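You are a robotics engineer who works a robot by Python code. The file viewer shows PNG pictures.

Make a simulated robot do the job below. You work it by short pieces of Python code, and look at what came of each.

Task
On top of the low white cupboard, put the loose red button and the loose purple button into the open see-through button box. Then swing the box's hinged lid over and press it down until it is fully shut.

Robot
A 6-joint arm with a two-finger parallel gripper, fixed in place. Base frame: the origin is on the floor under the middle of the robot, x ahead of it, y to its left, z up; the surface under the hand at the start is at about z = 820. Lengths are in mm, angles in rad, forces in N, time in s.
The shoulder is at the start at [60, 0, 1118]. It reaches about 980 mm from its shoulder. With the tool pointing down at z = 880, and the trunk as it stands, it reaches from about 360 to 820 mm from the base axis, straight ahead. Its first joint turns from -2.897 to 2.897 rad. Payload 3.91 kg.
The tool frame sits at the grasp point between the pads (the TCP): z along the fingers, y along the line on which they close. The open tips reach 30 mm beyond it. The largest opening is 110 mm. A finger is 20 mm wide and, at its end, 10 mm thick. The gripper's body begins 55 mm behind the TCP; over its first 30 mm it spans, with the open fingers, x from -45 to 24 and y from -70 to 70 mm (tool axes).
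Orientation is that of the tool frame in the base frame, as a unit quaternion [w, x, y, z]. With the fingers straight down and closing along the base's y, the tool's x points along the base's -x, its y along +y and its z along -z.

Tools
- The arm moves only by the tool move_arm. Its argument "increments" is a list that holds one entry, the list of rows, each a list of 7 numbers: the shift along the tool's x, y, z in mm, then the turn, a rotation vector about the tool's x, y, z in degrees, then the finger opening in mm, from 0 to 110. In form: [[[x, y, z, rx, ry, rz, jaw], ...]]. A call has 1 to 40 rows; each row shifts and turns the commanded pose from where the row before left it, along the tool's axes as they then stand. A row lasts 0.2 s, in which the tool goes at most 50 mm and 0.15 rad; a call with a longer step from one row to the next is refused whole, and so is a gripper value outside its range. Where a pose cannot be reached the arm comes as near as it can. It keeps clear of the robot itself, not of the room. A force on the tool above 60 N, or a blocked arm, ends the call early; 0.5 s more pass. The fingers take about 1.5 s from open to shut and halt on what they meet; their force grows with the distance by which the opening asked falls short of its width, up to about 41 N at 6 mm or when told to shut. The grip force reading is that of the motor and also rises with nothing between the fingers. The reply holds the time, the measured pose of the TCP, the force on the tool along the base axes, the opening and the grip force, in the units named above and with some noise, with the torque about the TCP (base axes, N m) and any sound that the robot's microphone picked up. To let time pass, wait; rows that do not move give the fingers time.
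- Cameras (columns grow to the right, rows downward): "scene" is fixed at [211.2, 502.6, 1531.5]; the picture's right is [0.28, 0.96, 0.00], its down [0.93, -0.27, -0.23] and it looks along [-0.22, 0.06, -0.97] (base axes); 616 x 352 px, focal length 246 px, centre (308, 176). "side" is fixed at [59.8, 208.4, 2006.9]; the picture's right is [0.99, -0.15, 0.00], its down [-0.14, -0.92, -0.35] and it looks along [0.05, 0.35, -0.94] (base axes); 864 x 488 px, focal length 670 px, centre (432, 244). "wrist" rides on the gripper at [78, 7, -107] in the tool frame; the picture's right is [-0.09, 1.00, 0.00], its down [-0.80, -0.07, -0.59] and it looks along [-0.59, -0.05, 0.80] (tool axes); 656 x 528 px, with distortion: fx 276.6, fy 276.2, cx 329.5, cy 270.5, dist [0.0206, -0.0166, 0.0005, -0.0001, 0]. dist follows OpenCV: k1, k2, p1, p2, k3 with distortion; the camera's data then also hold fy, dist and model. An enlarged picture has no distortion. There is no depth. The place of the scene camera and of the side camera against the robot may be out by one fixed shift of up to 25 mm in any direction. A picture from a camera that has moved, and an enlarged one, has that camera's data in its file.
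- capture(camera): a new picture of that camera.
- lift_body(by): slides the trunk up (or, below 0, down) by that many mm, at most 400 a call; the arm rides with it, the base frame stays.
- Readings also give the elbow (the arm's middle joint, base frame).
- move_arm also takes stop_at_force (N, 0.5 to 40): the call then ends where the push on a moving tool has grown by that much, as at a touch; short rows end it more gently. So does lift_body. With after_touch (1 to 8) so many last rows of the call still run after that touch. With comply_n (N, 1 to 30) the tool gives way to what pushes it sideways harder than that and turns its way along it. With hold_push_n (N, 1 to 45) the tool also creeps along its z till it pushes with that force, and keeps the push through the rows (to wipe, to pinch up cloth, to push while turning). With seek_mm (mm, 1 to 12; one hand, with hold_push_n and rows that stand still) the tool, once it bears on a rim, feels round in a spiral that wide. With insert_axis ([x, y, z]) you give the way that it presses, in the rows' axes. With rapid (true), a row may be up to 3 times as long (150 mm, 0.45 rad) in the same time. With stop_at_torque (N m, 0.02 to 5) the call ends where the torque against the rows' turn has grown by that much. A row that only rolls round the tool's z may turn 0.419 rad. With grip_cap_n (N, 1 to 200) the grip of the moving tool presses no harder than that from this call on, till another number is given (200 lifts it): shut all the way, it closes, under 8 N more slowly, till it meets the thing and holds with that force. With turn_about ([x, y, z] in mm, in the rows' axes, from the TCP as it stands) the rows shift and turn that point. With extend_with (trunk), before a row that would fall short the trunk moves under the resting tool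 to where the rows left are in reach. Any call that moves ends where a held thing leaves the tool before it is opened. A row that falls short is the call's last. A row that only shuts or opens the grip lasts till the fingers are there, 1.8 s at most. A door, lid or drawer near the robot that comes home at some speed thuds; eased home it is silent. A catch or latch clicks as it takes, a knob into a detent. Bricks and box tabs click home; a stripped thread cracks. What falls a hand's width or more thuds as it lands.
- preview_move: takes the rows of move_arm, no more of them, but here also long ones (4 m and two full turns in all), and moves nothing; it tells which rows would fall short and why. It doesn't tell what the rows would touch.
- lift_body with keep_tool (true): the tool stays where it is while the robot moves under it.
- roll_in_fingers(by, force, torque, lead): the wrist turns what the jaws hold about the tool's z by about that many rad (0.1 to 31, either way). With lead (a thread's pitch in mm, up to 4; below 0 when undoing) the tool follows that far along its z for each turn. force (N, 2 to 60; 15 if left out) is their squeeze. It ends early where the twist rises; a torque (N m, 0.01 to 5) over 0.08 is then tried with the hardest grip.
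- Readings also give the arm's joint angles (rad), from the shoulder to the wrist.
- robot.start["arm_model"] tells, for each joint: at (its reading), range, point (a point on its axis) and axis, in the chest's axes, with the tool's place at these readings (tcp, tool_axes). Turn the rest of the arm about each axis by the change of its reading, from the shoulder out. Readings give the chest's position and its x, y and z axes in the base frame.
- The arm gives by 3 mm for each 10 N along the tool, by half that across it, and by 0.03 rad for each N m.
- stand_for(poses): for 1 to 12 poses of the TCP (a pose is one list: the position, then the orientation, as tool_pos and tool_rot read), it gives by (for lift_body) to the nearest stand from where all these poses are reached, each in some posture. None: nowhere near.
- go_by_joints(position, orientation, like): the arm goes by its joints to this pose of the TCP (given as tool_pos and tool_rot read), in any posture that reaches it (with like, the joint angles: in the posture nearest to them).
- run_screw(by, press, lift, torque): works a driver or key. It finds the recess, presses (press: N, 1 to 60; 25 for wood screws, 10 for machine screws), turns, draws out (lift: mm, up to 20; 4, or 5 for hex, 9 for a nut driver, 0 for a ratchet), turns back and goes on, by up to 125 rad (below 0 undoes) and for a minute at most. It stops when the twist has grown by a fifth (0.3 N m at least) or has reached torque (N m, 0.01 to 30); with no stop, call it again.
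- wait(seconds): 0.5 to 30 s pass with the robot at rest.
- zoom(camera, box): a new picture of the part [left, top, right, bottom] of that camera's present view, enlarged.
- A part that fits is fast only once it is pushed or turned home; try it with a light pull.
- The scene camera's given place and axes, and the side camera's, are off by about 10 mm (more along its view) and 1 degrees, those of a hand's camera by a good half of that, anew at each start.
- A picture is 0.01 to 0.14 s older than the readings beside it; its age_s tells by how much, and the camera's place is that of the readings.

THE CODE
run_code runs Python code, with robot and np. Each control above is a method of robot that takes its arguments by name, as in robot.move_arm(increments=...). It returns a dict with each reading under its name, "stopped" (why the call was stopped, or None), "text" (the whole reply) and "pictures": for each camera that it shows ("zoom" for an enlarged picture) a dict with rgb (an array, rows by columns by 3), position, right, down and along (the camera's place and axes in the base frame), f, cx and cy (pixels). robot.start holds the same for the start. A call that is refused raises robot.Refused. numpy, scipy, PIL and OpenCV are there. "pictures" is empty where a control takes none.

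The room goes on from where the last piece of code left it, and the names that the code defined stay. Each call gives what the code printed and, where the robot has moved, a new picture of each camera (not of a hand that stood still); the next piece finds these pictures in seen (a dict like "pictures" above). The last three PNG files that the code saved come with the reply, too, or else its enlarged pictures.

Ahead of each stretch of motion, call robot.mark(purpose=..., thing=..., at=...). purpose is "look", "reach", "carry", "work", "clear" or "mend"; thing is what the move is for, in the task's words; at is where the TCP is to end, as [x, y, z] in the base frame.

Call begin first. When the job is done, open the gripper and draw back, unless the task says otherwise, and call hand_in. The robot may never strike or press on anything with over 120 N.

Request:
begin()

```text
The code runs in /workdir/runs/start0.
time: 0.0
tool_pos: [-74.6, 482.7, 1120.9]
tool_rot: [0.0, 0.0, 1.0, -0.001]
wrist_force: [-0.1, -0.4, -0.2]
torque: [-0.02, -0.01, -0.02]
opening: 109.8
grasp_force: 0.2
joint angles: [-1.843, 0.326, 0.0, 1.787, 0.0, 1.028, 1.843]
elbow: [17.1, 157.7, 1487.3]
trunk travel left (down, up): [-543.0, 67.0]
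chest position: [1.0, 1.7, 1118.1]
chest axes: [[1.0, -0.0001, 0.0001], [0.0001, 1.0, -0.0001], [-0.0001, 0.0001, 1.0]]
at 0 s; pictures: scene, wrist, side
```

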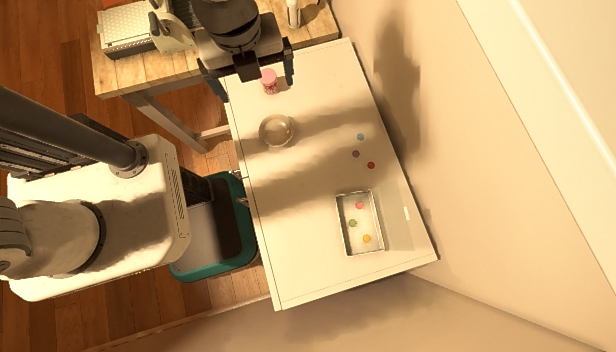

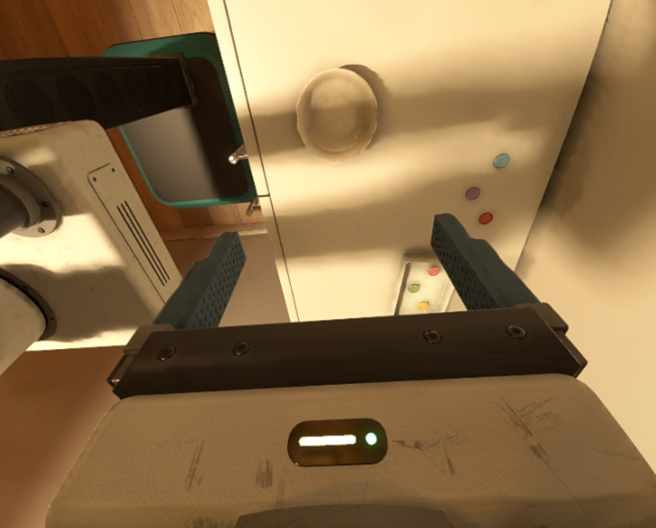

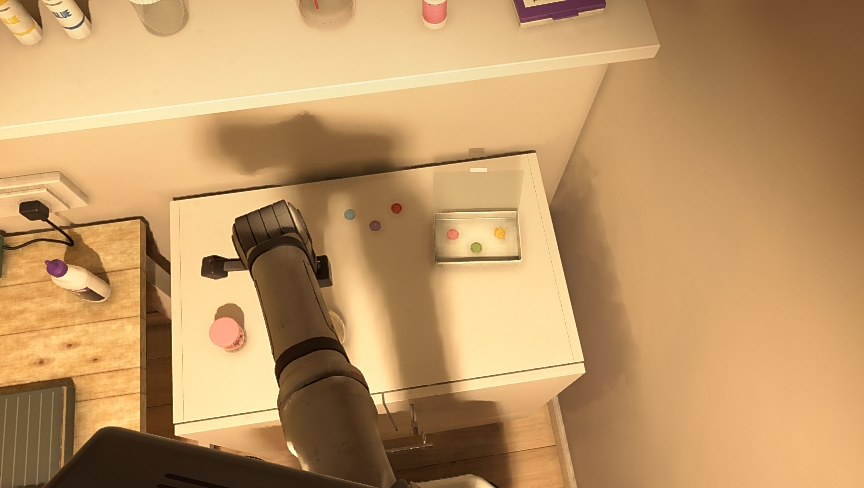

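```python
print(robot.start.keys())
print(robot.start['arm_model'])
from PIL import Image
for k,v in robot.start['pictures'].items():
    print(k,{a:b for a,b in v.items() if a!='rgb'})
z1=robot.zoom(camera='side',box=[410,130,554,290])
z2=robot.zoom(camera='scene',box=[320,170,440,270])
z3=robot.zoom(camera='side',box=[320,180,430,250])
for z in (z1,z2,z3):
    print(z['text']); print({a:b for a,b in z['pictures']['zoom'].items() if a!='rgb'}, z['pictures']['zoom']['rgb'].shape)
```

```text
dict_keys(['stopped', 'text', 'time', 'tool_pos', 'tool_rot', 'wrist_force', 'torque', 'opening', 'grasp_force', 'joint angles', 'elbow', 'trunk travel left (down, up)', 'chest position', 'chest axes', 'pictures', 'arm_model'])
{'at': [-1.84254, 0.32585, 0.0, 1.78792, 0.0, 1.02782, 1.84237], 'range': [[-2.86234, 2.86234], [-1.46608, 2.05949], [0.0, 0.0], [0.03491, 2.56563], [-2.86234, 2.86234], [-2.00713, 2.00713], [-3.00197, 3.00197]], 'point': [[60.1, -0.1, -159.9], [60.1, -0.1, 0.1], [49.8, 36.9, 113.8], [16.2, 157.7, 367.0], [-16.3, 274.2, 338.2], [-74.1, 481.7, 208.3], [-74.1, 481.7, 138.3]], 'axis': [[-0.0001, 0.0001, -1.0], [-0.9633, -0.2684, 0.0001], [0.0, 0.0, 0.0], [-0.9633, -0.2684, 0.0001], [-0.2298, 0.8248, -0.5166], [-0.9633, -0.2684, 0.0], [-0.0001, 0.0002, -1.0]], 'slides': [False, False, False, False, False, False, False], 'tcp': [-74.1, 481.8, 3.3], 'tool_axes': [[-1.0, -0.0001, 0.0001], [-0.0001, 1.0, 0.0002], [-0.0001, 0.0002, -1.0]]}
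scene {'position': array([ 211.2,  502.6, 1531.5]), 'right': array([0.2821, 0.9594, 0.    ]), 'down': array([ 0.9341, -0.2747, -0.2279]), 'along': array([-0.2186,  0.0643, -0.9737]), 'f': 246.3, 'cx': 308.0, 'cy': 176.0, 'age_s': 0.086}
wrist {'position': array([-150.1,  489. , 1227.2]), 'right': array([ 8.89e-02,  9.96e-01, -9.00e-04]), 'down': array([ 0.8006, -0.0709,  0.595 ]), 'along': array([ 0.5926, -0.0536, -0.8037]), 'f': 276.6, 'cx': 329.5, 'cy': 270.5, 'fy': 276.2, 'dist': array([ 0.0206, -0.0166,  0.0005, -0.0001,  0.    ]), 'model': 'radial', 'age_s': 0.049}
side {'position': array([  59.8,  208.4, 2006.9]), 'right': array([ 0.9887, -0.1499,  0.    ]), 'down': array([-0.1401, -0.9245, -0.3546]), 'along': array([ 0.0531,  0.3506, -0.935 ]), 'f': 670.4, 'cx': 432.0, 'cy': 244.0, 'age_s': 0.051}
3.05 times; it has an f, cx and cy of its own
{'position': array([  59.8,  208.4, 2006.9]), 'right': array([ 0.9887, -0.1499,  0.    ]), 'down': array([-0.1401, -0.9245, -0.3546]), 'along': array([ 0.0531,  0.3506, -0.935 ]), 'f': 2044.7, 'cx': 279.5, 'cy': 347.7, 'age_s': 0.051} (488, 864, 3)
3.52 times; it has an f, cx and cy of its own
{'position': array([ 211.2,  502.6, 1531.5]), 'right': array([0.2821, 0.9594, 0.    ]), 'down': array([ 0.9341, -0.2747, -0.2279]), 'along': array([-0.2186,  0.0643, -0.9737]), 'f': 867.0, 'cx': 54.6, 'cy': 21.1, 'age_s': 0.086} (352, 616, 3)
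6.97 times; it has an f, cx and cy of its own
{'position': array([  59.8,  208.4, 2006.9]), 'right': array([ 0.9887, -0.1499,  0.    ]), 'down': array([-0.1401, -0.9245, -0.3546]), 'along': array([ 0.0531,  0.3506, -0.935 ]), 'f': 4673.5, 'cx': 829.4, 'cy': 446.2, 'age_s': 0.051} (488, 864, 3)
at 0 s; pictures: 002_zoom.png, 003_zoom.png, 004_zoom.png
```

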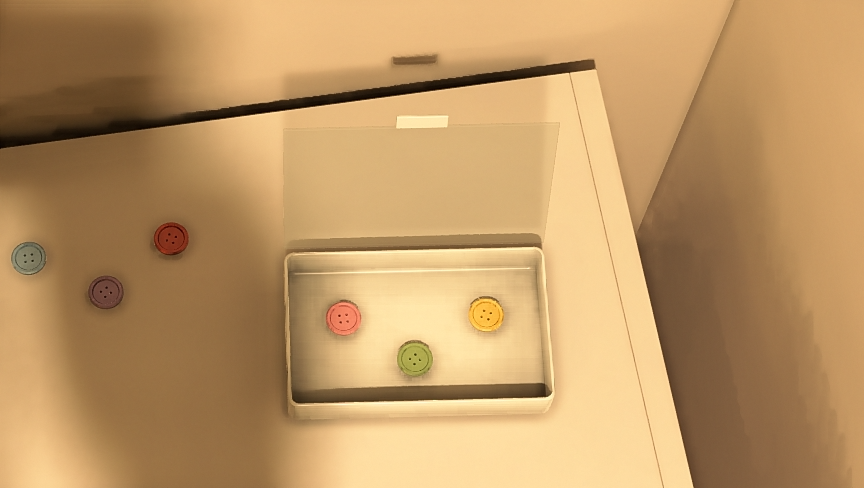

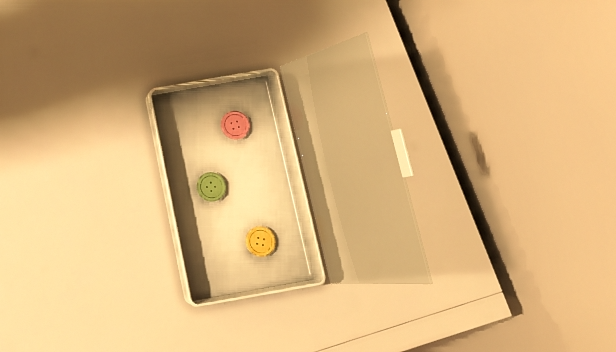

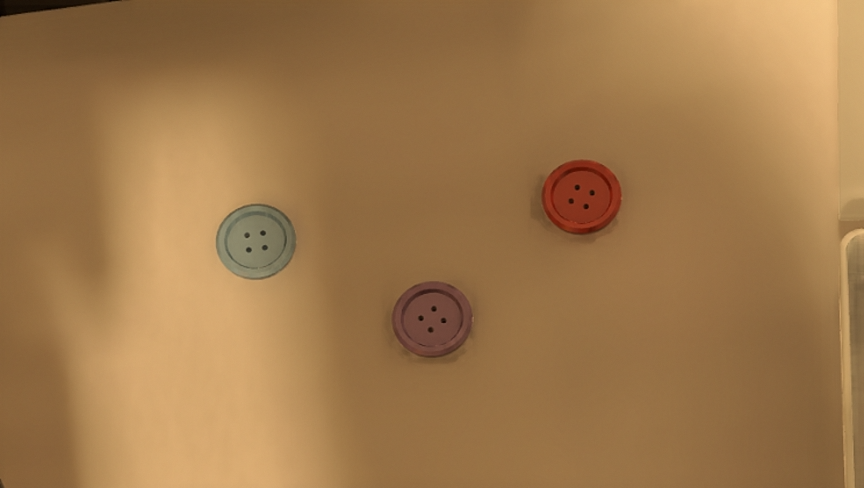

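```python
import cv2
from scipy.spatial.transform import Rotation as Rot
def ray(c,u,v):
    if 'dist' in c and c.get('dist') is not None:
        K=np.array([[c['f'],0,c['cx']],[0,c.get('fy',c['f']),c['cy']],[0,0,1]])
        x,y=cv2.undistortPoints(np.array([[[u,v]]],float),K,np.array(c['dist'])).ravel()
    else:
        x=(u-c['cx'])/c['f']; y=(v-c['cy'])/c['f']
    d=c['along']+x*c['right']+y*c['down']
    return np.array(c['position'],float), d/np.linalg.norm(d)
def atz(c,u,v,z):
    o,d=ray(c,u,v); return o+d*(z-o[2])/d[2]
def tri(obs):
    A=np.zeros((3,3));b=np.zeros(3)
    rs=[ray(*o) for o in obs]
    for o,d in rs:
        M=np.eye(3)-np.outer(d,d);A+=M;b+=M@o
    p=np.linalg.solve(A,b)
    return p,[float(np.linalg.norm(np.cross(p-o,d))) for o,d in rs]
def proj(c,p):
    q=np.array(p,float)-c['position']
    x=q@c['right']/(q@c['along']); y=q@c['down']/(q@c['along'])
    if c.get('dist') is not None:
        k1,k2,p1,p2,k3=c['dist']; r2=x*x+y*y; s=1+k1*r2+k2*r2*r2+k3*r2**3
        x,y=x*s+2*p1*x*y+p2*(r2+2*x*x), y*s+p1*(r2+2*y*y)+2*p2*x*y
    return np.array([c['cx']+c['f']*x, c['cy']+c.get('fy',c['f'])*y])
np.set_printoptions(precision=1,suppress=True)
S1=z1['pictures']['zoom'];C1=z2['pictures']['zoom'];S2=z3['pictures']['zoom']
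W0=robot.start['pictures']['wrist']
z4=robot.zoom(camera='scene',box=[325,120,415,180]);C2=z4['pictures']['zoom']
z5=robot.zoom(camera='wrist',box=[440,135,540,240]);W1=z5['pictures']['zoom']
z6=robot.zoom(camera='wrist',box=[380,240,480,325]);W2=z6['pictures']['zoom']
pts={'pink':((343,317),(236,125)),'green':((415,358),(212,186)),'yellow':((486,314),(262,241)),
'rim_bl':((286,253),(277,68)),'rim_br':((543,246),(326,284)),'rim_fr':((553,397),(188,306)),'rim_fl':((290,404),(146,91)),
'lid_l':((283,128),(367,32)),'lid_r':((559,122),(432,283)),'tab1':((397,116),(401,129)),'tab2':((447,115),(413,175)),'tab3':((396,129),(391,131)),'tab4':((447,128),(402,177)),'corner':((595,69),(511,316))}
for k,(a,b) in pts.items():
    print(k,tri([(S1,*a),(C1,*b)]),atz(S1,*a,823),atz(C1,*b,823))
```

```text
pink (array([173.9, 675.6, 794.2]), [2.9337410788444904, 2.9337410788445095]) [169.2 666.6 823. ] [177.5 666.9 823. ]
green (array([215.1, 638.9, 799.9]), [4.160880851111026, 4.160880851111264]) [208.8 633.  823. ] [218.4 632.3 823. ]
yellow (array([268.8, 667.5, 784. ]), [5.235395936625714, 5.235395936625868]) [257.6 655.2 823. ] [270.1 656.5 823. ]
rim_bl (array([141.4, 717.6, 815.6]), [0.47706858625817744, 0.47706858625831433]) [140.7 714.8 823. ] [142.4 715.  823. ]
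rim_br (array([312.4, 702.2, 800.4]), [6.4748298921492715, 6.474829892149304]) [301.8 695.3 823. ] [315.1 693.7 823. ]
rim_fr (array([289.5, 583.5, 852.6]), [7.315120194413004, 7.315120194413017]) [288.1 595.2 823. ] [300.2 584.8 823. ]
rim_fl (array([129.6, 604.4, 845.1]), [4.032676158766778, 4.032676158766661]) [127.9 614.9 823. ] [130.1 604.9 823. ]
lid_l (array([144.8, 760.2, 909.3]), [1.432199447785378, 1.4321994477854099]) [152. 802. 823.] [134.9 797.5 823. ]
lid_r (array([331.1, 771.5, 834.7]), [5.241141129180837, 5.241141129180966]) [329.  779.5 823. ] [337.9 773.7 823. ]
tab1 (array([218. , 771. , 880.4]), [0.22299987042864985, 0.22299987042874184]) [226.2 799.5 823. ] [218.5 794.9 823. ]
tab2 (array([253. , 776.9, 858.4]), [0.9671729156628864, 0.967172915663022]) [258.3 795.3 823. ] [255.8 790.5 823. ]
tab3 (array([217.4, 767.6, 869.6]), [0.21448420223607823, 0.21448420223591863]) [224.  790.3 823. ] [217.7 786.5 823. ]
tab4 (array([252.2, 770.2, 853.8]), [1.0660947402844871, 1.066094740284329]) [256.7 786.1 823. ] [254.8 781.4 823. ]
corner (array([423.3, 925.6, 601.1]), [7.29177367470735, 7.291773674707257]) [359.9 813.9 823. ] [378.1 823.4 823. ]
at 0 s; pictures: 005_zoom.png, 006_zoom.png, 007_zoom.png
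```

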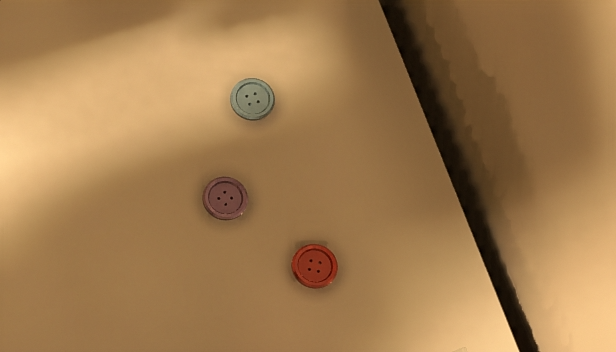

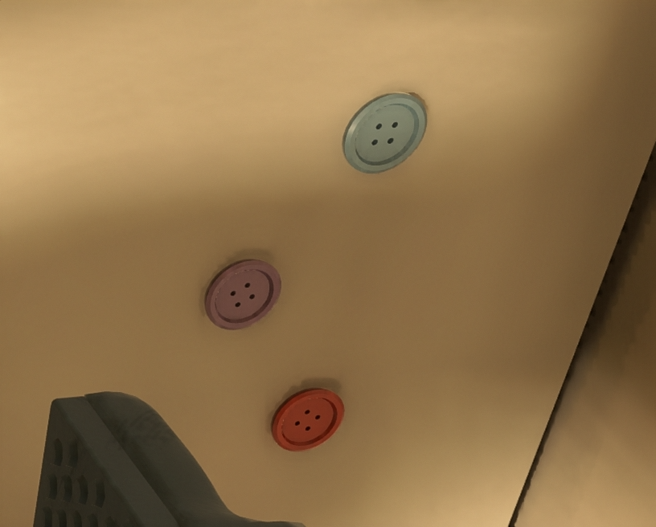

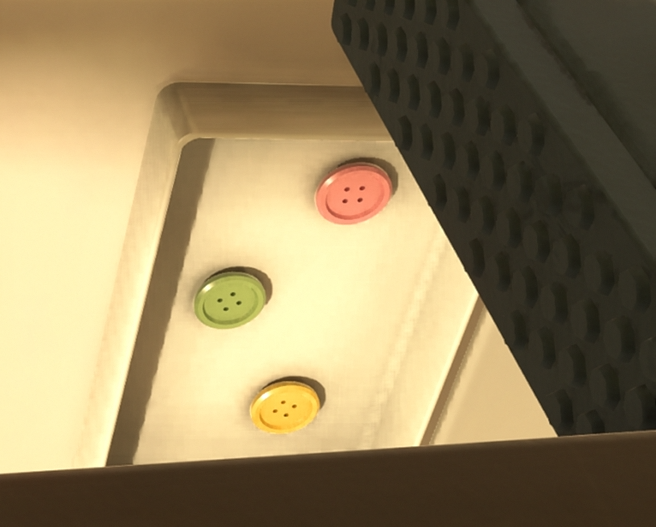

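```python
B={'blue':[(S2,256,241),(C2,252.5,99),(W1,384.5,133.5)],'purple':[(S2,432.5,319),(C2,225.5,198),(W1,242.5,295)],'red':[(S2,581.5,197),(C2,314.5,266),(W1,307.5,420)],
'pink':[(S1,343,318),(C1,236,125),(W2,353.5,195)],'green':[(S1,415,358.5),(C1,212,186),(W2,229.5,301)],'yellow':[(S1,486,314.5),(C1,261,241),(W2,285,408)]}
for k,o in B.items():
    print(k,[atz(*a,823) for a in o]); print('   ',tri(o),tri(o[1:]),tri([o[0],o[2]]))
print(np.linalg.norm(atz(S2,542,197,823)-atz(S2,622,197,823)))
for k in ('scene','side','wrist'):
    im=Image.fromarray(robot.start['pictures'][k]['rgb']); im.resize((im.width*2,im.height*2),Image.LANCZOS).save(k+'.png')
```

```text
blue [array([-20.1, 735.8, 823. ]), array([-20.6, 738.8, 823. ]), array([-20.3, 718.7, 823. ])]
    (array([-19.7, 734.5, 816. ]), [4.095851393917222, 6.738961096481134, 10.79569877665469]) (array([-19.4, 732.7, 815. ]), [8.762176755327614, 8.762176755327774]) (array([-18.5, 732.1, 813.8]), [7.435205836963642, 7.435205836963607])
purple [array([ 25.2, 705.4, 823. ]), array([ 26.8, 707.6, 823. ]), array([ 23.8, 689.3, 823. ])]
    (array([ 26.3, 704.1, 815. ]), [4.486653515744105, 5.67376014029422, 10.141449041805915]) (array([ 27.1, 702.6, 813.2]), [7.89662793151535, 7.896627931515095]) (array([ 26.2, 699.8, 817.8]), [7.26395994931352, 7.263959949313436])
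red [array([ 70.3, 735.5, 823. ]), array([ 73.9, 739.3, 823. ]), array([ 67.5, 718.6, 823. ])]
    (array([ 72.8, 736.7, 811.1]), [4.419672390064587, 6.252165835781187, 10.407379165660492]) (array([ 74.2, 735.5, 809.1]), [8.281498725432321, 8.281498725432405]) (array([ 71.9, 731.3, 815. ]), [7.246815070221274, 7.246815070221084])
pink [array([169.1, 666. , 823. ]), array([177.5, 666.9, 823. ]), array([166.7, 651. , 823. ])]
    (array([174.3, 664.6, 813.3]), [6.498598922320571, 5.167387321020949, 9.258042057204964]) (array([178.1, 663.7, 808.3]), [6.505999590028226, 6.505999590028314]) (array([169.1, 658.8, 822.3]), [6.935281627524557, 6.935281627524566])
green [array([208.8, 632.7, 823. ]), array([218.4, 632.3, 823. ]), array([204.7, 618.5, 823. ])]
    (array([214.7, 630.9, 812.4]), [7.098708582369802, 5.039287538893073, 8.651907965272514]) (array([219.4, 629.7, 806.2]), [5.657227380190453, 5.657227380190494]) (array([208.3, 626.1, 821.5]), [6.758156529401124, 6.758156529401084])
yellow [array([257.6, 654.9, 823. ]), array([269.9, 655.8, 823. ]), array([252. , 640.5, 823. ])]
    (array([265.9, 654.7, 809.9]), [7.942819162098307, 6.334606236809493, 8.818733830797246]) (array([272.5, 654.3, 802.6]), [5.86170998373853, 5.861709983738649]) (array([257.7, 649. , 819.7]), [6.733609247338806, 6.733609247338705])
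22.12193685813296
at 0 s; pictures: scene.png, side.png, wrist.png
```

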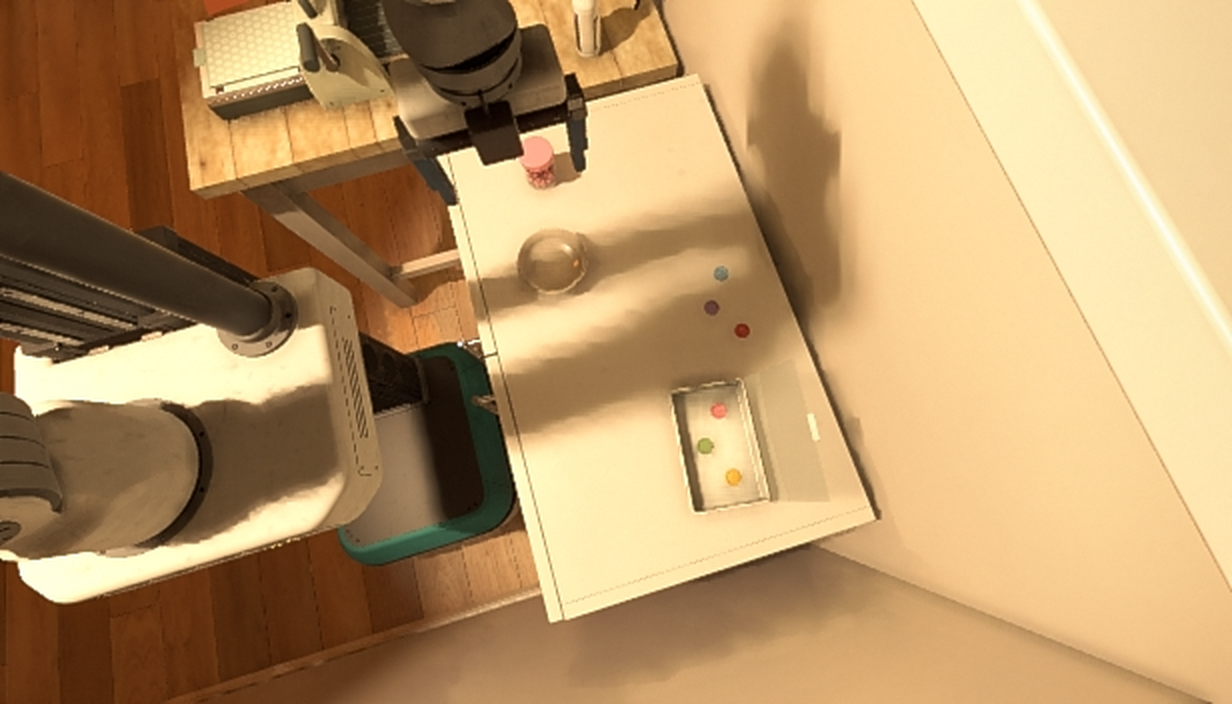

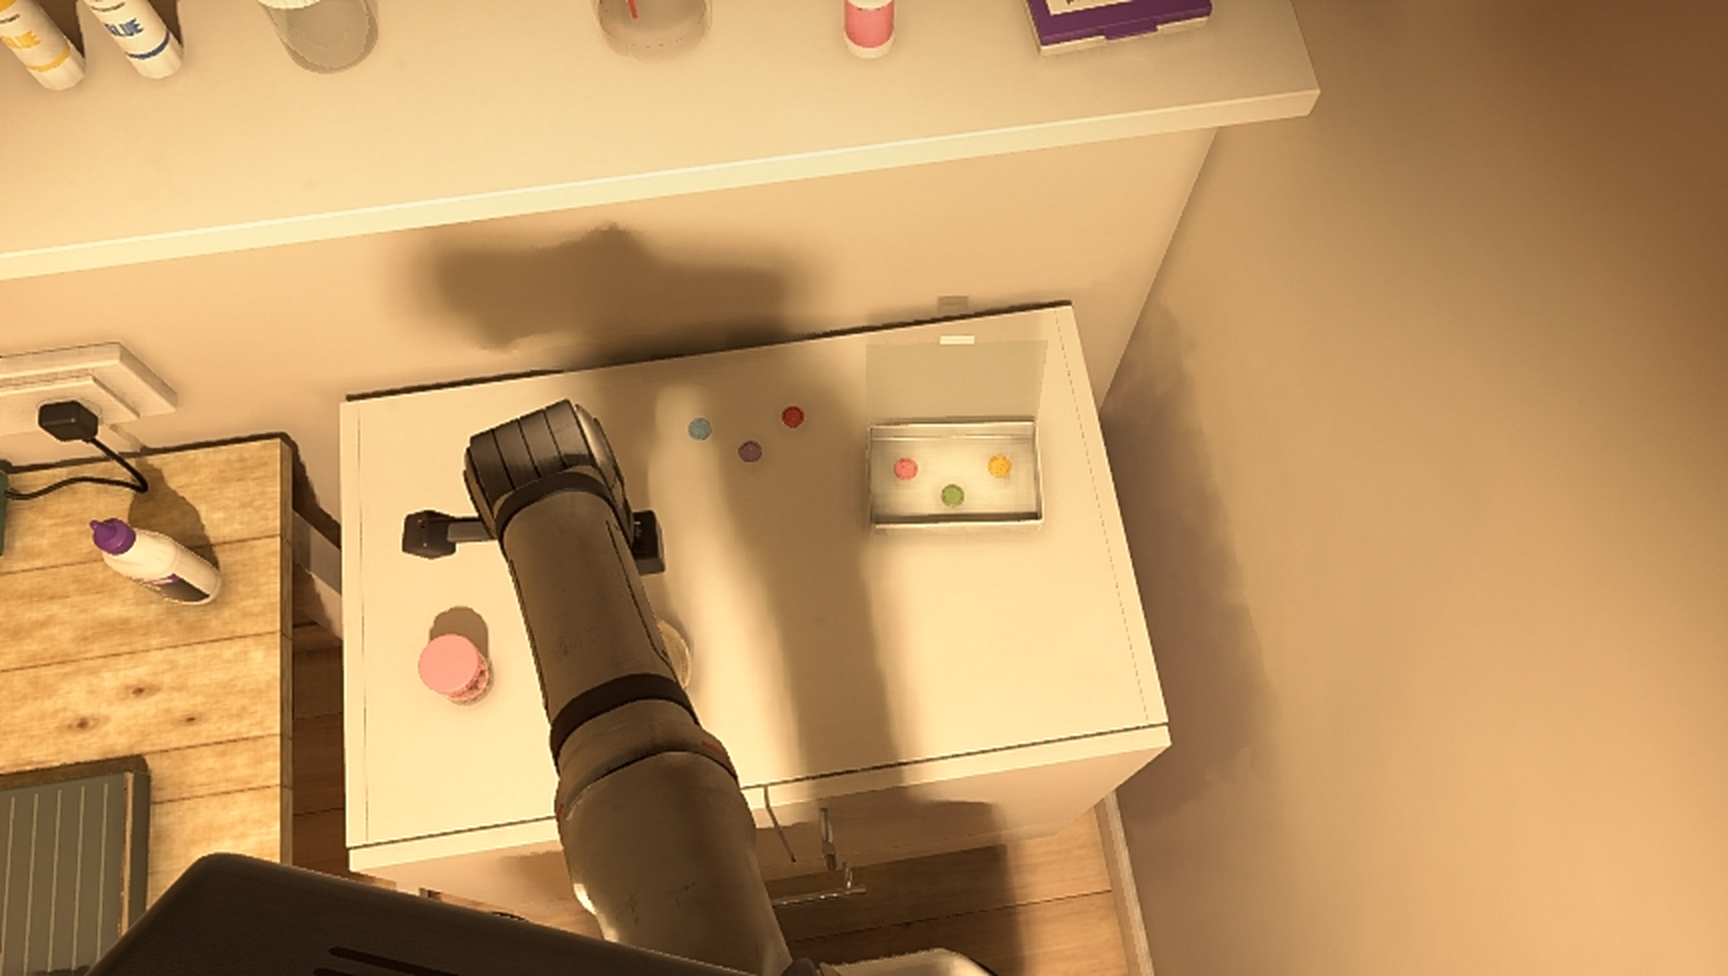

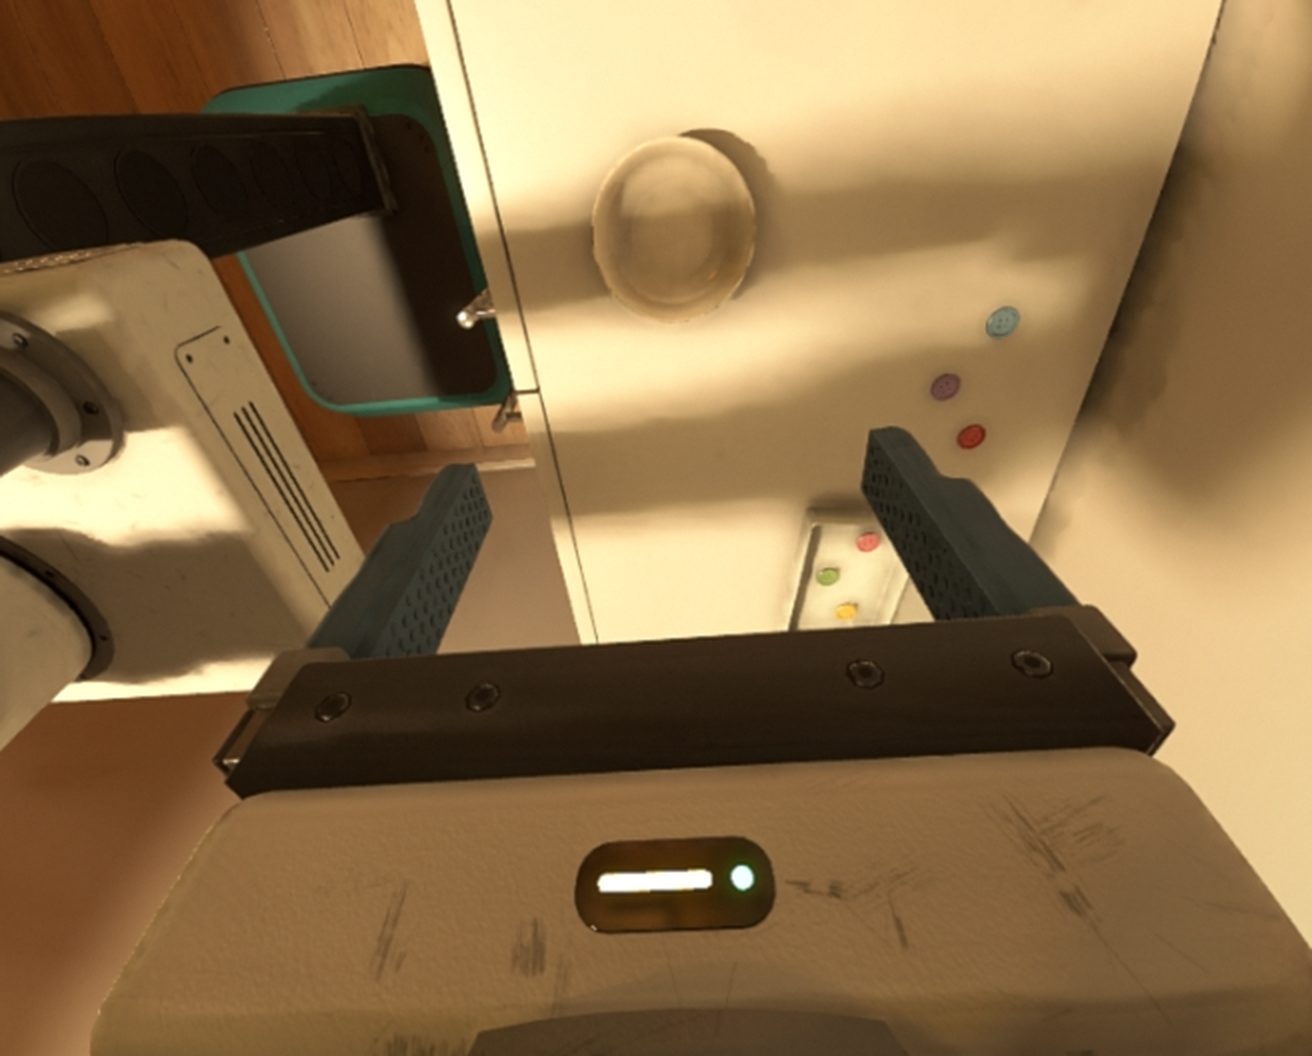

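```python
S0=robot.start['pictures']['side'];C0=robot.start['pictures']['scene']
def plane(c,a,b):
    o,d1=ray(c,*a);_,d2=ray(c,*b);n=np.cross(d1,d2);n/=np.linalg.norm(n);return n,n@o
def line_at_x(p1,p2,x):
    return np.linalg.solve(np.array([p1[0],p2[0],[1,0,0]]),[p1[1],p2[1],x])
for x in (0,300):
    print('shelf bottom',line_at_x(plane(S0,(0,140),(655,57)),plane(C0,(456,0),(616,272)),x))
    print('shelf top',line_at_x(plane(S0,(0,128),(660,45)),plane(C0,(510,0),(616,160)),x))
for p in [(171,201),(535,153),(584,363),(175,424)]: print(atz(S0,*p,820))
for p in [(349,37),(438,259),(275,311)]: print(atz(C0,*p,820))
for p in [(609,0),(517,270),(224,0),(299,320)]: print(atz(W0,*p,820))
# where are the fingers seen
tp=np.array(robot.start['tool_pos']);q=robot.start['tool_rot']
R0=Rot.from_quat([q[1],q[2],q[3],q[0]]).as_matrix()
for y in(-55,55):
    for x in(-10,10):
        print(x,y,proj(W0,tp+R0@[x,y,30]),proj(C0,tp+R0@[x,y,30]))
z7=robot.zoom(camera='scene',box=[185,10,325,110])
z8=robot.zoom(camera='wrist',box=[160,200,290,330])
z9=robot.zoom(camera='wrist',box=[410,190,540,320])
```

```text
shelf bottom [   0.   582.2 1448.8]
shelf top [   0.   588.3 1459.1]
shelf bottom [ 300.   559.  1482.2]
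shelf top [ 300.   570.  1484.3]
[-360.2  817.6  820. ]
[359.6 814.7 820. ]
[360.  389.8 820. ]
[-359.   392.6  820. ]
[-377.1  821.7  820. ]
[377.2 826.4 820. ]
[376.7 363.5 820. ]
[-186.4  795.2  820. ]
[178.9 801.3 820. ]
[-216.1  382.2  820. ]
[274.1 386.2 820. ]
-10 -55 [238.9 256.6] [231.9 106.5]
10 -55 [228.5 226.2] [229.7  97.7]
-10 55 [428.2 242.1] [285.9  92.4]
10 55 [433.  209.4] [283.3  83.9]
at 0 s; pictures: 008_zoom.png, 009_zoom.png, 010_zoom.png
```

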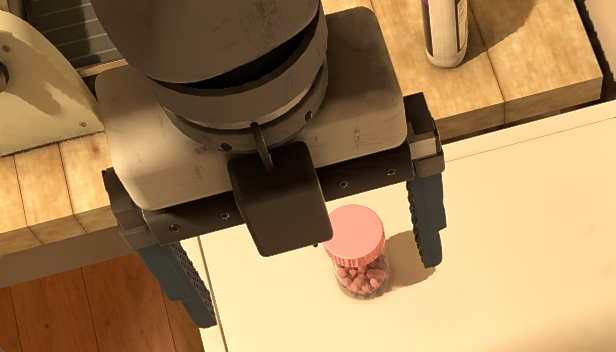

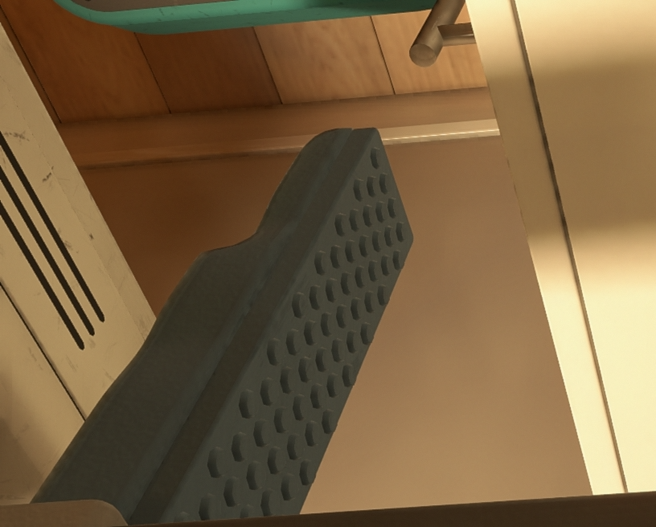

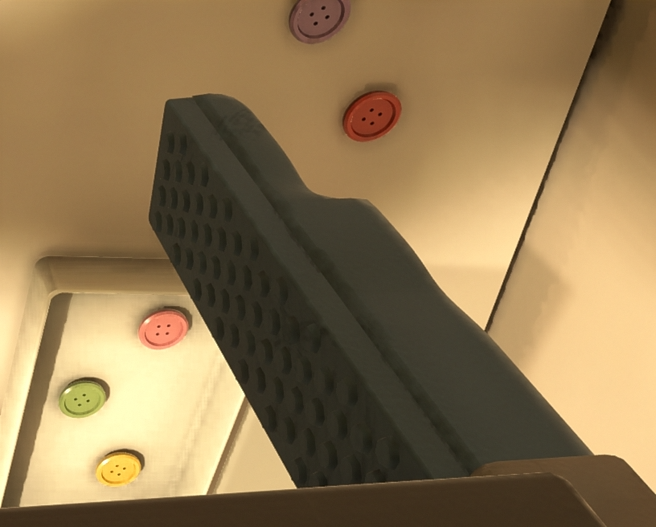

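```python
def Rq(q): return Rot.from_quat([q[1],q[2],q[3],q[0]]).as_matrix()
def qR(R):
    x,y,z,w=Rot.from_matrix(R).as_quat(); return [w,x,y,z]
RD=np.diag([-1.,1,-1])
def Ryaw(deg,tilt=0):
    return Rot.from_euler('z',deg,degrees=True).as_matrix()@RD@Rot.from_euler('y',tilt,degrees=True).as_matrix()
cmd={'p':np.array([-74.1,481.8,1121.2]),'R':RD.copy(),'j':110.}
def rows_from(poses):
    p,R=cmd['p'].copy(),cmd['R'].copy();rows=[]
    for P,Q,j in poses:
        d=R.T@(np.array(P)-p); rv=Rot.from_matrix(R.T@Q).as_rotvec(degrees=True)
        rows.append([float(a) for a in (*d,*rv,j)]);p,R=np.array(P,float),Q
    return rows
from scipy.interpolate import CubicSpline
def smooth(way,R1=None,j1=None,vmax=42,n=None,rspan=(0,1),jspan=(0,1)):
    # Bezier curve through control points, eased in time
    P=np.array([cmd['p']]+[np.array(w,float) for w in way]);m=len(P)-1
    from math import comb
    t=np.linspace(0,1,400)[:,None]
    C=sum(comb(m,i)*t**i*(1-t)**(m-i)*P[i] for i in range(m+1))
    s=np.r_[0,np.cumsum(np.linalg.norm(np.diff(C,axis=0),axis=1))];L=s[-1]
    R1=cmd['R'] if R1 is None else R1; j1=cmd['j'] if j1 is None else j1
    rv=Rot.from_matrix(cmd['R'].T@R1).as_rotvec()
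    if n is None: n=int(max(2,np.ceil(1.571*L/vmax),np.ceil(1.571*np.linalg.norm(rv)/(rspan[1]-rspan[0])/0.135)))
    out=[]
    for i in range(1,n+1):
        e=(1-np.cos(np.pi*i/n))/2
        p=np.array([np.interp(e*L,s,C[:,k]) for k in range(3)])
        er=np.clip((e-rspan[0])/(rspan[1]-rspan[0]),0,1); ej=np.clip((i/n-jspan[0])/(jspan[1]-jspan[0]),0,1)
        out.append((p,cmd['R']@Rot.from_rotvec(rv*er).as_matrix(),cmd['j']+(j1-cmd['j'])*ej))
    return out
log=[]
def go(poses,**kw):
    r=robot.move_arm(increments=[rows_from(poses)],**kw)
    cmd['p'],cmd['R'],cmd['j']=np.array(poses[-1][0],float),poses[-1][1],poses[-1][2]
    log.append((dict(cmd),r)); print(r['text']); print('cmd',cmd['p'],'stopped',r['stopped'])
    return r
ps=smooth([[30,660,1080],[68,716,945]],Ryaw(45),42)
print(len(ps)); print(robot.preview_move(increments=[rows_from(ps)])['text'])
print(robot.stand_for(poses=[[70,725,850,*qR(Ryaw(45))],[25,695,850,*qR(Ryaw(83))],[165,625,852,*qR(Ryaw(83))],[225,750,945,*qR(Ryaw(83))]])['text'])
for i in range(3):
    c=robot.capture(camera='wrist'); print(c['text'],c['pictures']['wrist']['position'])
```

```text
13
every row is in reach
by: None
taken [-150.1  489.  1227.2]
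taken [-150.1  489.  1227.2]
taken [-150.1  489.  1227.2]
at 0 s; pictures: scene, wrist, side
```

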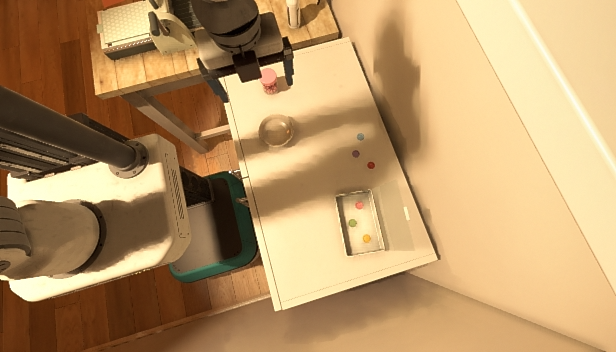

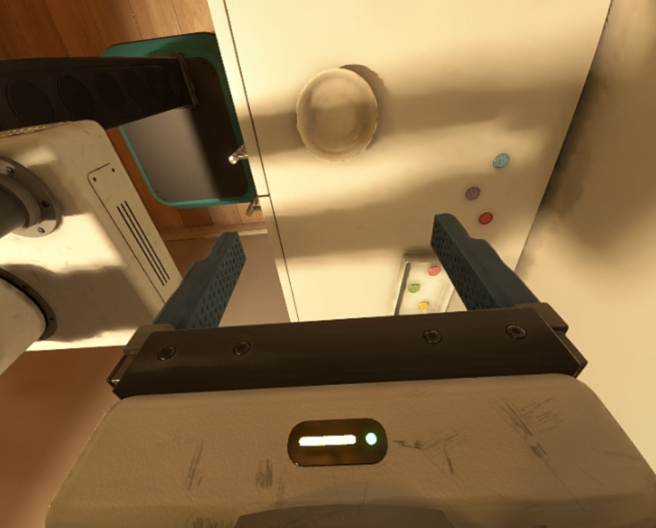

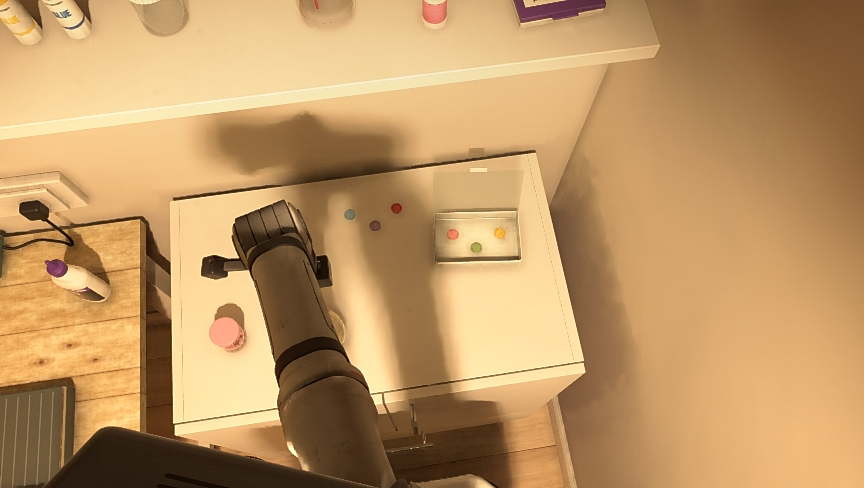

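```python
for P in [[70,725,850,*qR(Ryaw(45))],[70,738,848,*qR(Ryaw(45))],[25,695,850,*qR(Ryaw(83))],[165,625,852,*qR(Ryaw(83))],[225,750,945,*qR(Ryaw(83))],[225,750,945,*qR(Ryaw(83,-10))],[225,750,990,*qR(Ryaw(83,-10))]]:
    print(P[:3],robot.stand_for(poses=[P])['text'])
print(Ryaw(83,-10)*100)
print(robot.preview_move(increments=[rows_from(ps+[([70,730,849],Ryaw(45),42)])])['text'])
```

```text
[70, 725, 850] by: 0.0
[70, 738, 848] by: None
[25, 695, 850] by: 0.0
[165, 625, 852] by: 0.0
[225, 750, 945] by: None
[225, 750, 945] by: 0.0
[225, 750, 990] by: None
[[-12.  -99.3   2.1]
 [-97.7  12.2  17.2]
 [-17.4   0.  -98.5]]
every row is in reach
at 0 s; pictures: scene, wrist, side
```

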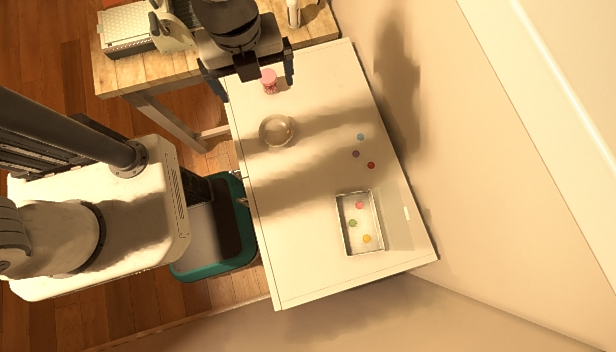

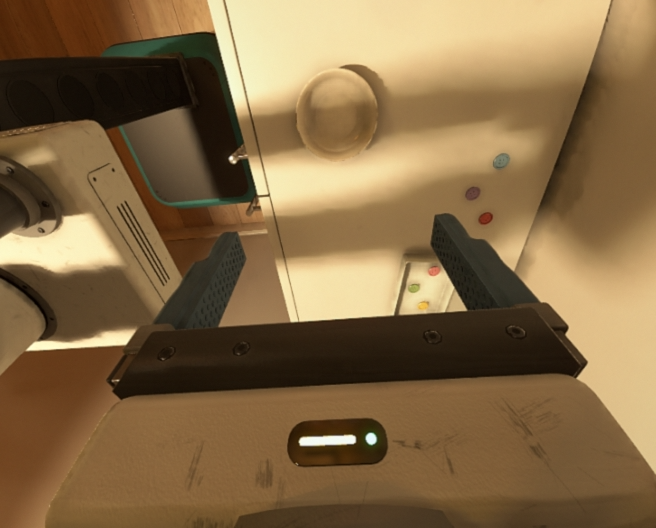

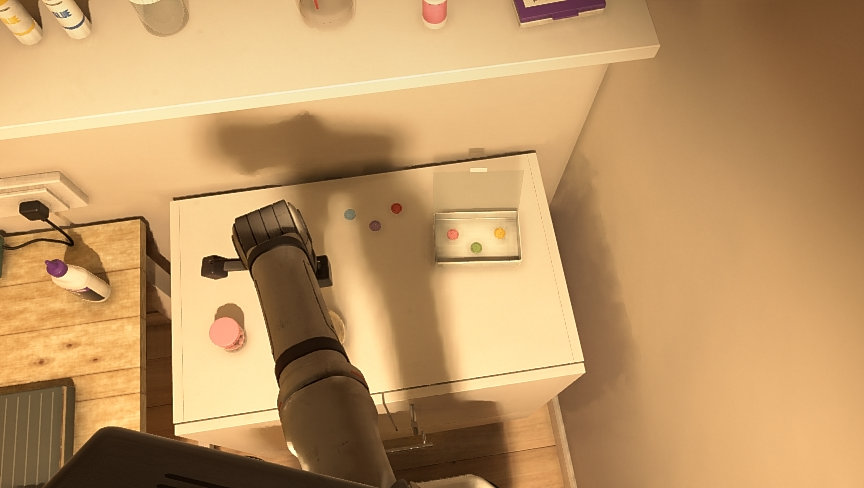

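```python
robot.mark(purpose='reach',thing='loose red button',at=[69,722,850])
r=go(ps)
```

```text
time: 3.1
tool_pos: [68.5, 716.5, 945.7]
tool_rot: [0.0, -0.382, 0.924, -0.003]
wrist_force: [0.6, 1.2, 1.0]
torque: [0.01, 0.02, 0.0]
opening: 41.6
grasp_force: 0.0
joint angles: [-1.56, 1.065, 0.0, 0.963, -0.002, 1.121, 0.778]
elbow: [59.3, 368.5, 1275.9]
joints allow a turn about the tool's z of: [2.094, -3.665]
trunk travel left (down, up): [-543.0, 67.0]
chest position: [1.1, 1.6, 1118.1]
chest axes: [[1.0, -0.0001, 0.0], [0.0001, 1.0, 0.0], [0.0, 0.0, 1.0]]
cmd [ 68. 716. 945.] stopped None
at 3 s; pictures: scene, wrist, side
```

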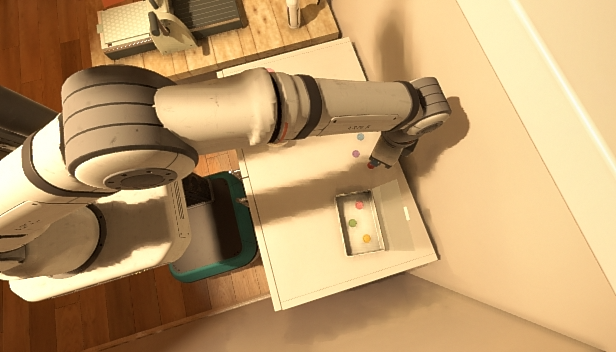

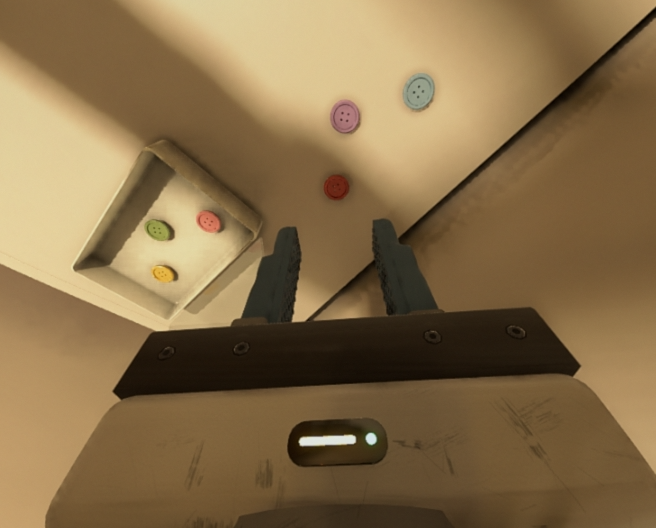

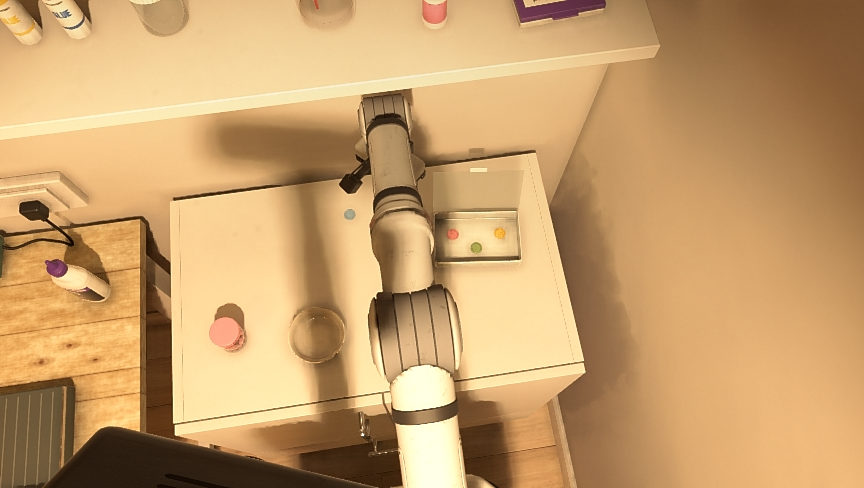

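```python
r1=r;Wb=seen['wrist']
Wb1=robot.zoom(camera='wrist',box=[300,65,450,210])['pictures']['zoom']
Wb2=robot.zoom(camera='wrist',box=[60,130,280,340])['pictures']['zoom']
Wb3=robot.zoom(camera='wrist',box=[270,190,400,300])['pictures']['zoom']
for c in (Wb1,Wb2,Wb3): print({a:b for a,b in c.items() if a!='rgb'})
```

```text
{'position': array([   8.4,  665.3, 1051.2]), 'right': array([-0.6,  0.8, -0. ]), 'down': array([0.6, 0.5, 0.6]), 'along': array([ 0.5,  0.4, -0.8]), 'f': 1009.7, 'cx': 162.5, 'cy': 747.6, 'age_s': 0.031}
{'position': array([   8.4,  665.3, 1051.2]), 'right': array([-0.6,  0.8, -0. ]), 'down': array([0.6, 0.5, 0.6]), 'along': array([ 0.5,  0.4, -0.8]), 'f': 693.5, 'cx': 727.5, 'cy': 353.1, 'age_s': 0.031}
{'position': array([   8.4,  665.3, 1051.2]), 'right': array([-0.6,  0.8, -0. ]), 'down': array([0.6, 0.5, 0.6]), 'along': array([ 0.5,  0.4, -0.8]), 'f': 1325.4, 'cx': 301.6, 'cy': 385.6, 'age_s': 0.031}
at 3 s; pictures: 028_zoom.png, 029_zoom.png, 030_zoom.png
```

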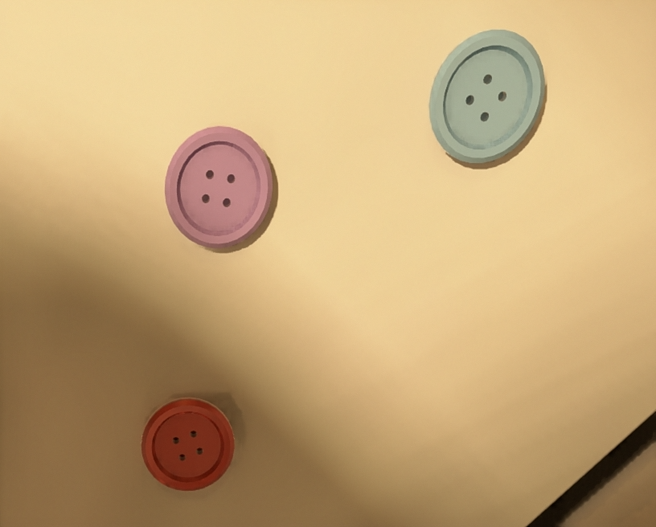

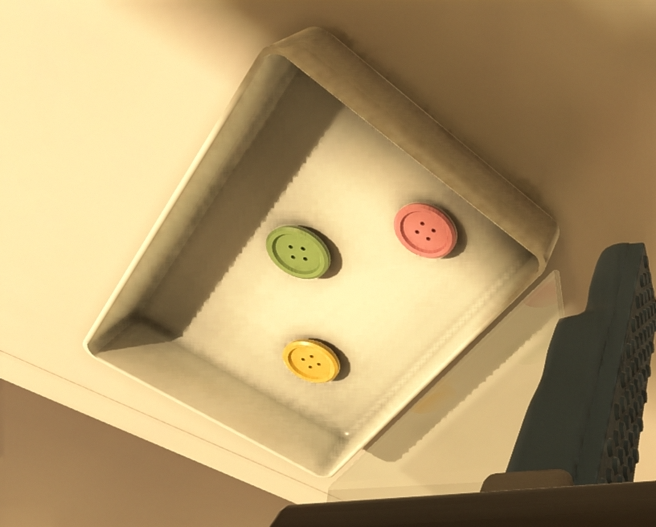

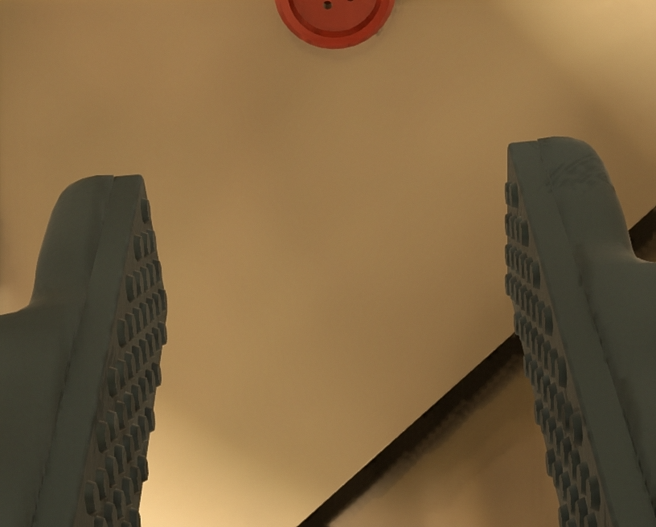

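```python
from scipy.optimize import least_squares
W8=z8['pictures']['zoom'];W9=z9['pictures']['zoom']
def camR(c): 
    M=np.array([c['right'],c['down'],c['along']]).T; U,_,V=np.linalg.svd(M); return U@V
for c,rr in ((W0,robot.start),(Wb,r1)):
    Rt=Rq(rr['tool_rot']); print(Rt.T@(c['position']-rr['tool_pos'])); print((Rt.T@camR(c)).T*100)
Rt0=Rq(robot.start['tool_rot'])
Rc_t=Rot.from_matrix([Rt0.T@camR(W0),Rq(r1['tool_rot']).T@camR(Wb)]).mean().as_matrix()
pc_t=(Rt0.T@(W0['position']-robot.start['tool_pos'])+Rq(r1['tool_rot']).T@(Wb['position']-r1['tool_pos']))/2
OBS=[]
for k,o in B.items():
    for t,(c,u,v) in zip('scw',o): OBS.append((k,t,c,u,v,0.25))
for k,c,u,v in [('purple',Wb1,218.2,188.5),('blue',Wb1,486,98),('red',Wb1,187.7,445.5),('pink',Wb2,426,231),('green',Wb2,298,252.7),('yellow',Wb2,311,361.5)]: OBS.append((k,'w',c,u,v,0.25))
for k,(a,b) in pts.items():
    if k in('pink','green','yellow','corner') : continue
    if k.startswith('rim'): continue
    OBS.append((k,'s',S1,*a,0.6));OBS.append((k,'c',C1,*b,0.6))
for k,a,b,w in [('rim_bl',(287,255),(275,70),(543,262)),('rim_br',(541,248),(324,282),(326,476)),('rim_fr',(551,395),(190,304),(88,349)),('rim_fl',(292,403),(147,93),(270,50))]:
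    OBS+= [(k,'s',S1,*a,0.7),(k,'c',C1,*b,0.7),(k,'w',Wb2,*w,1)]
FING=[(W8,376,128,1,-1,109.8),(W8,413,238,-1,-1,109.8),(W9,166,100,1,1,109.8),(W9,149,217,-1,1,109.8),(Wb3,142,175,1,-1,41.6),(Wb3,509,143,1,1,41.6)]
def corr(c,d):
    R=camR(c); R2=R@Rot.from_rotvec(d[3:]).as_matrix()
    e=dict(c); e['position']=c['position']+R@d[:3]; e['right'],e['down'],e['along']=R2.T; return e
def solve(zt=None):
    names=sorted({o[0] for o in OBS})
    x0=np.r_[np.zeros(18),8,0.5,np.concatenate([atz(*[o for o in OBS if o[0]==k][0][2:5],840) for k in names])]
    def res(x):
        D={'w':x[0:6],'s':x[6:12],'c':x[12:18]};P=dict(zip(names,x[20:].reshape(-1,3)));out=[]
        F={'w':276.6,'s':670.4,'c':246.3}
        for k,t,c,u,v,s in OBS: out+=list((proj(corr(c,D[t]),P[k])-[u,v])*F[t]/c['f']/s)
        for c,u,v,sx,sy,op in FING:
            e=dict(c);e['position']=pc_t;e['right'],e['down'],e['along']=Rc_t.T
            out+=list((proj(corr(e,D['w']),[sx*x[18],sy*(op/2+x[19]),30])-[u,v])*276.6/c['f']/0.6)
        out+=list(x[0:3]/4)+list(x[3:6]/0.008)+list(x[6:9]/18)+list(x[9:12]/0.015)+list(x[12:15]/18)+list(x[15:18]/0.015)+[(x[18]-8)/3,(x[19]-0.5)/1]
        out+=[(P['red'][2]-P['blue'][2])/0.3,(P['red'][2]-P['purple'][2])/0.3,(P['pink'][2]-P['green'][2])/0.3,(P['pink'][2]-P['yellow'][2])/0.3,(P['pink'][2]-P['red'][2]-2)/1]
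        out+=[(P['lid_l'][2]-P['lid_r'][2])/0.5,(P['tab1'][2]-P['tab2'][2])/.5,(P['tab3'][2]-P['tab4'][2])/.5]+[(P['rim_bl'][2]-P[k][2])/.5 for k in('rim_br','rim_fl','rim_fr')]
        if zt is not None: out.append((P['red'][2]-zt)/0.7)
        return np.array(out)
    s=least_squares(res,x0,x_scale='jac')
    x=s.x;D={'w':x[0:6],'s':x[6:12],'c':x[12:18]};P=dict(zip(names,x[20:].reshape(-1,3)))
    sd=np.sqrt(np.diag(np.linalg.inv(s.jac.T@s.jac)))[20:].reshape(-1,3)
    print('cost',s.cost,len(s.fun),'max',np.abs(s.fun).max(),np.abs(s.fun).argmax(),x[18:20])
    for t in D: print(t,D[t][:3],np.degrees(D[t][3:]))
    for k,e in zip(names,sd): print(k,P[k],e)
    return D,P
D,P=solve()
```

```text
[  75.5    6.1 -106.3]
[[ -8.9  99.6  -0.1]
 [-80.1  -7.2 -59.5]
 [-59.3  -5.2  80.4]]
[  79.     5.6 -105.4]
[[ -8.9  99.6  -0.1]
 [-80.2  -7.2 -59.3]
 [-59.1  -5.2  80.5]]
cost 10.612401584164129 139 max 2.1042597969170957 122 [9.4 0.8]
w [-2.2  0.1 -6.1] [-0.2 -0.1  0.2]
s [ 4.2 11.1  7.7] [-0.2 -0.2 -0.1]
c [-4.3  3.5 37.9] [ 0.4 -0.6  0.3]
blue [-20.4 718.4 824. ] [0.4 0.5 1.4]
green [205.5 615.9 826.5] [1.1 0.6 1.5]
lid_l [140.7 724.5 943.1] [1.3 4.7 9.8]
lid_r [297.8 704.8 943.1] [2.5 4.5 9.8]
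pink [166.7 648.8 826.4] [0.9 0.6 1.5]
purple [ 24.3 688.7 824. ] [0.5 0.4 1.4]
red [ 68.7 718.4 824. ] [0.6 0.5 1.4]
rim_bl [137.4 686.1 847.1] [1.1 0.9 1.7]
rim_br [291.1 667.9 847. ] [1.6 1.1 1.7]
rim_fl [127.1 591.  847.2] [1.1 0.8 1.7]
rim_fr [279.1 573.3 847.1] [1.6 1.  1.7]
tab1 [205.7 719.3 949.3] [ 1.7  5.4 11.3]
tab2 [234.1 715.7 949.3] [ 2.   5.3 11.3]
tab3 [205.1 716.6 938.8] [ 1.6  5.  10.7]
tab4 [234.1 712.7 938.8] [ 1.9  4.9 10.7]
yellow [253.7 638.1 826.3] [1.2 0.7 1.5]
at 3 s; pictures: none, as the robot has not moved
```

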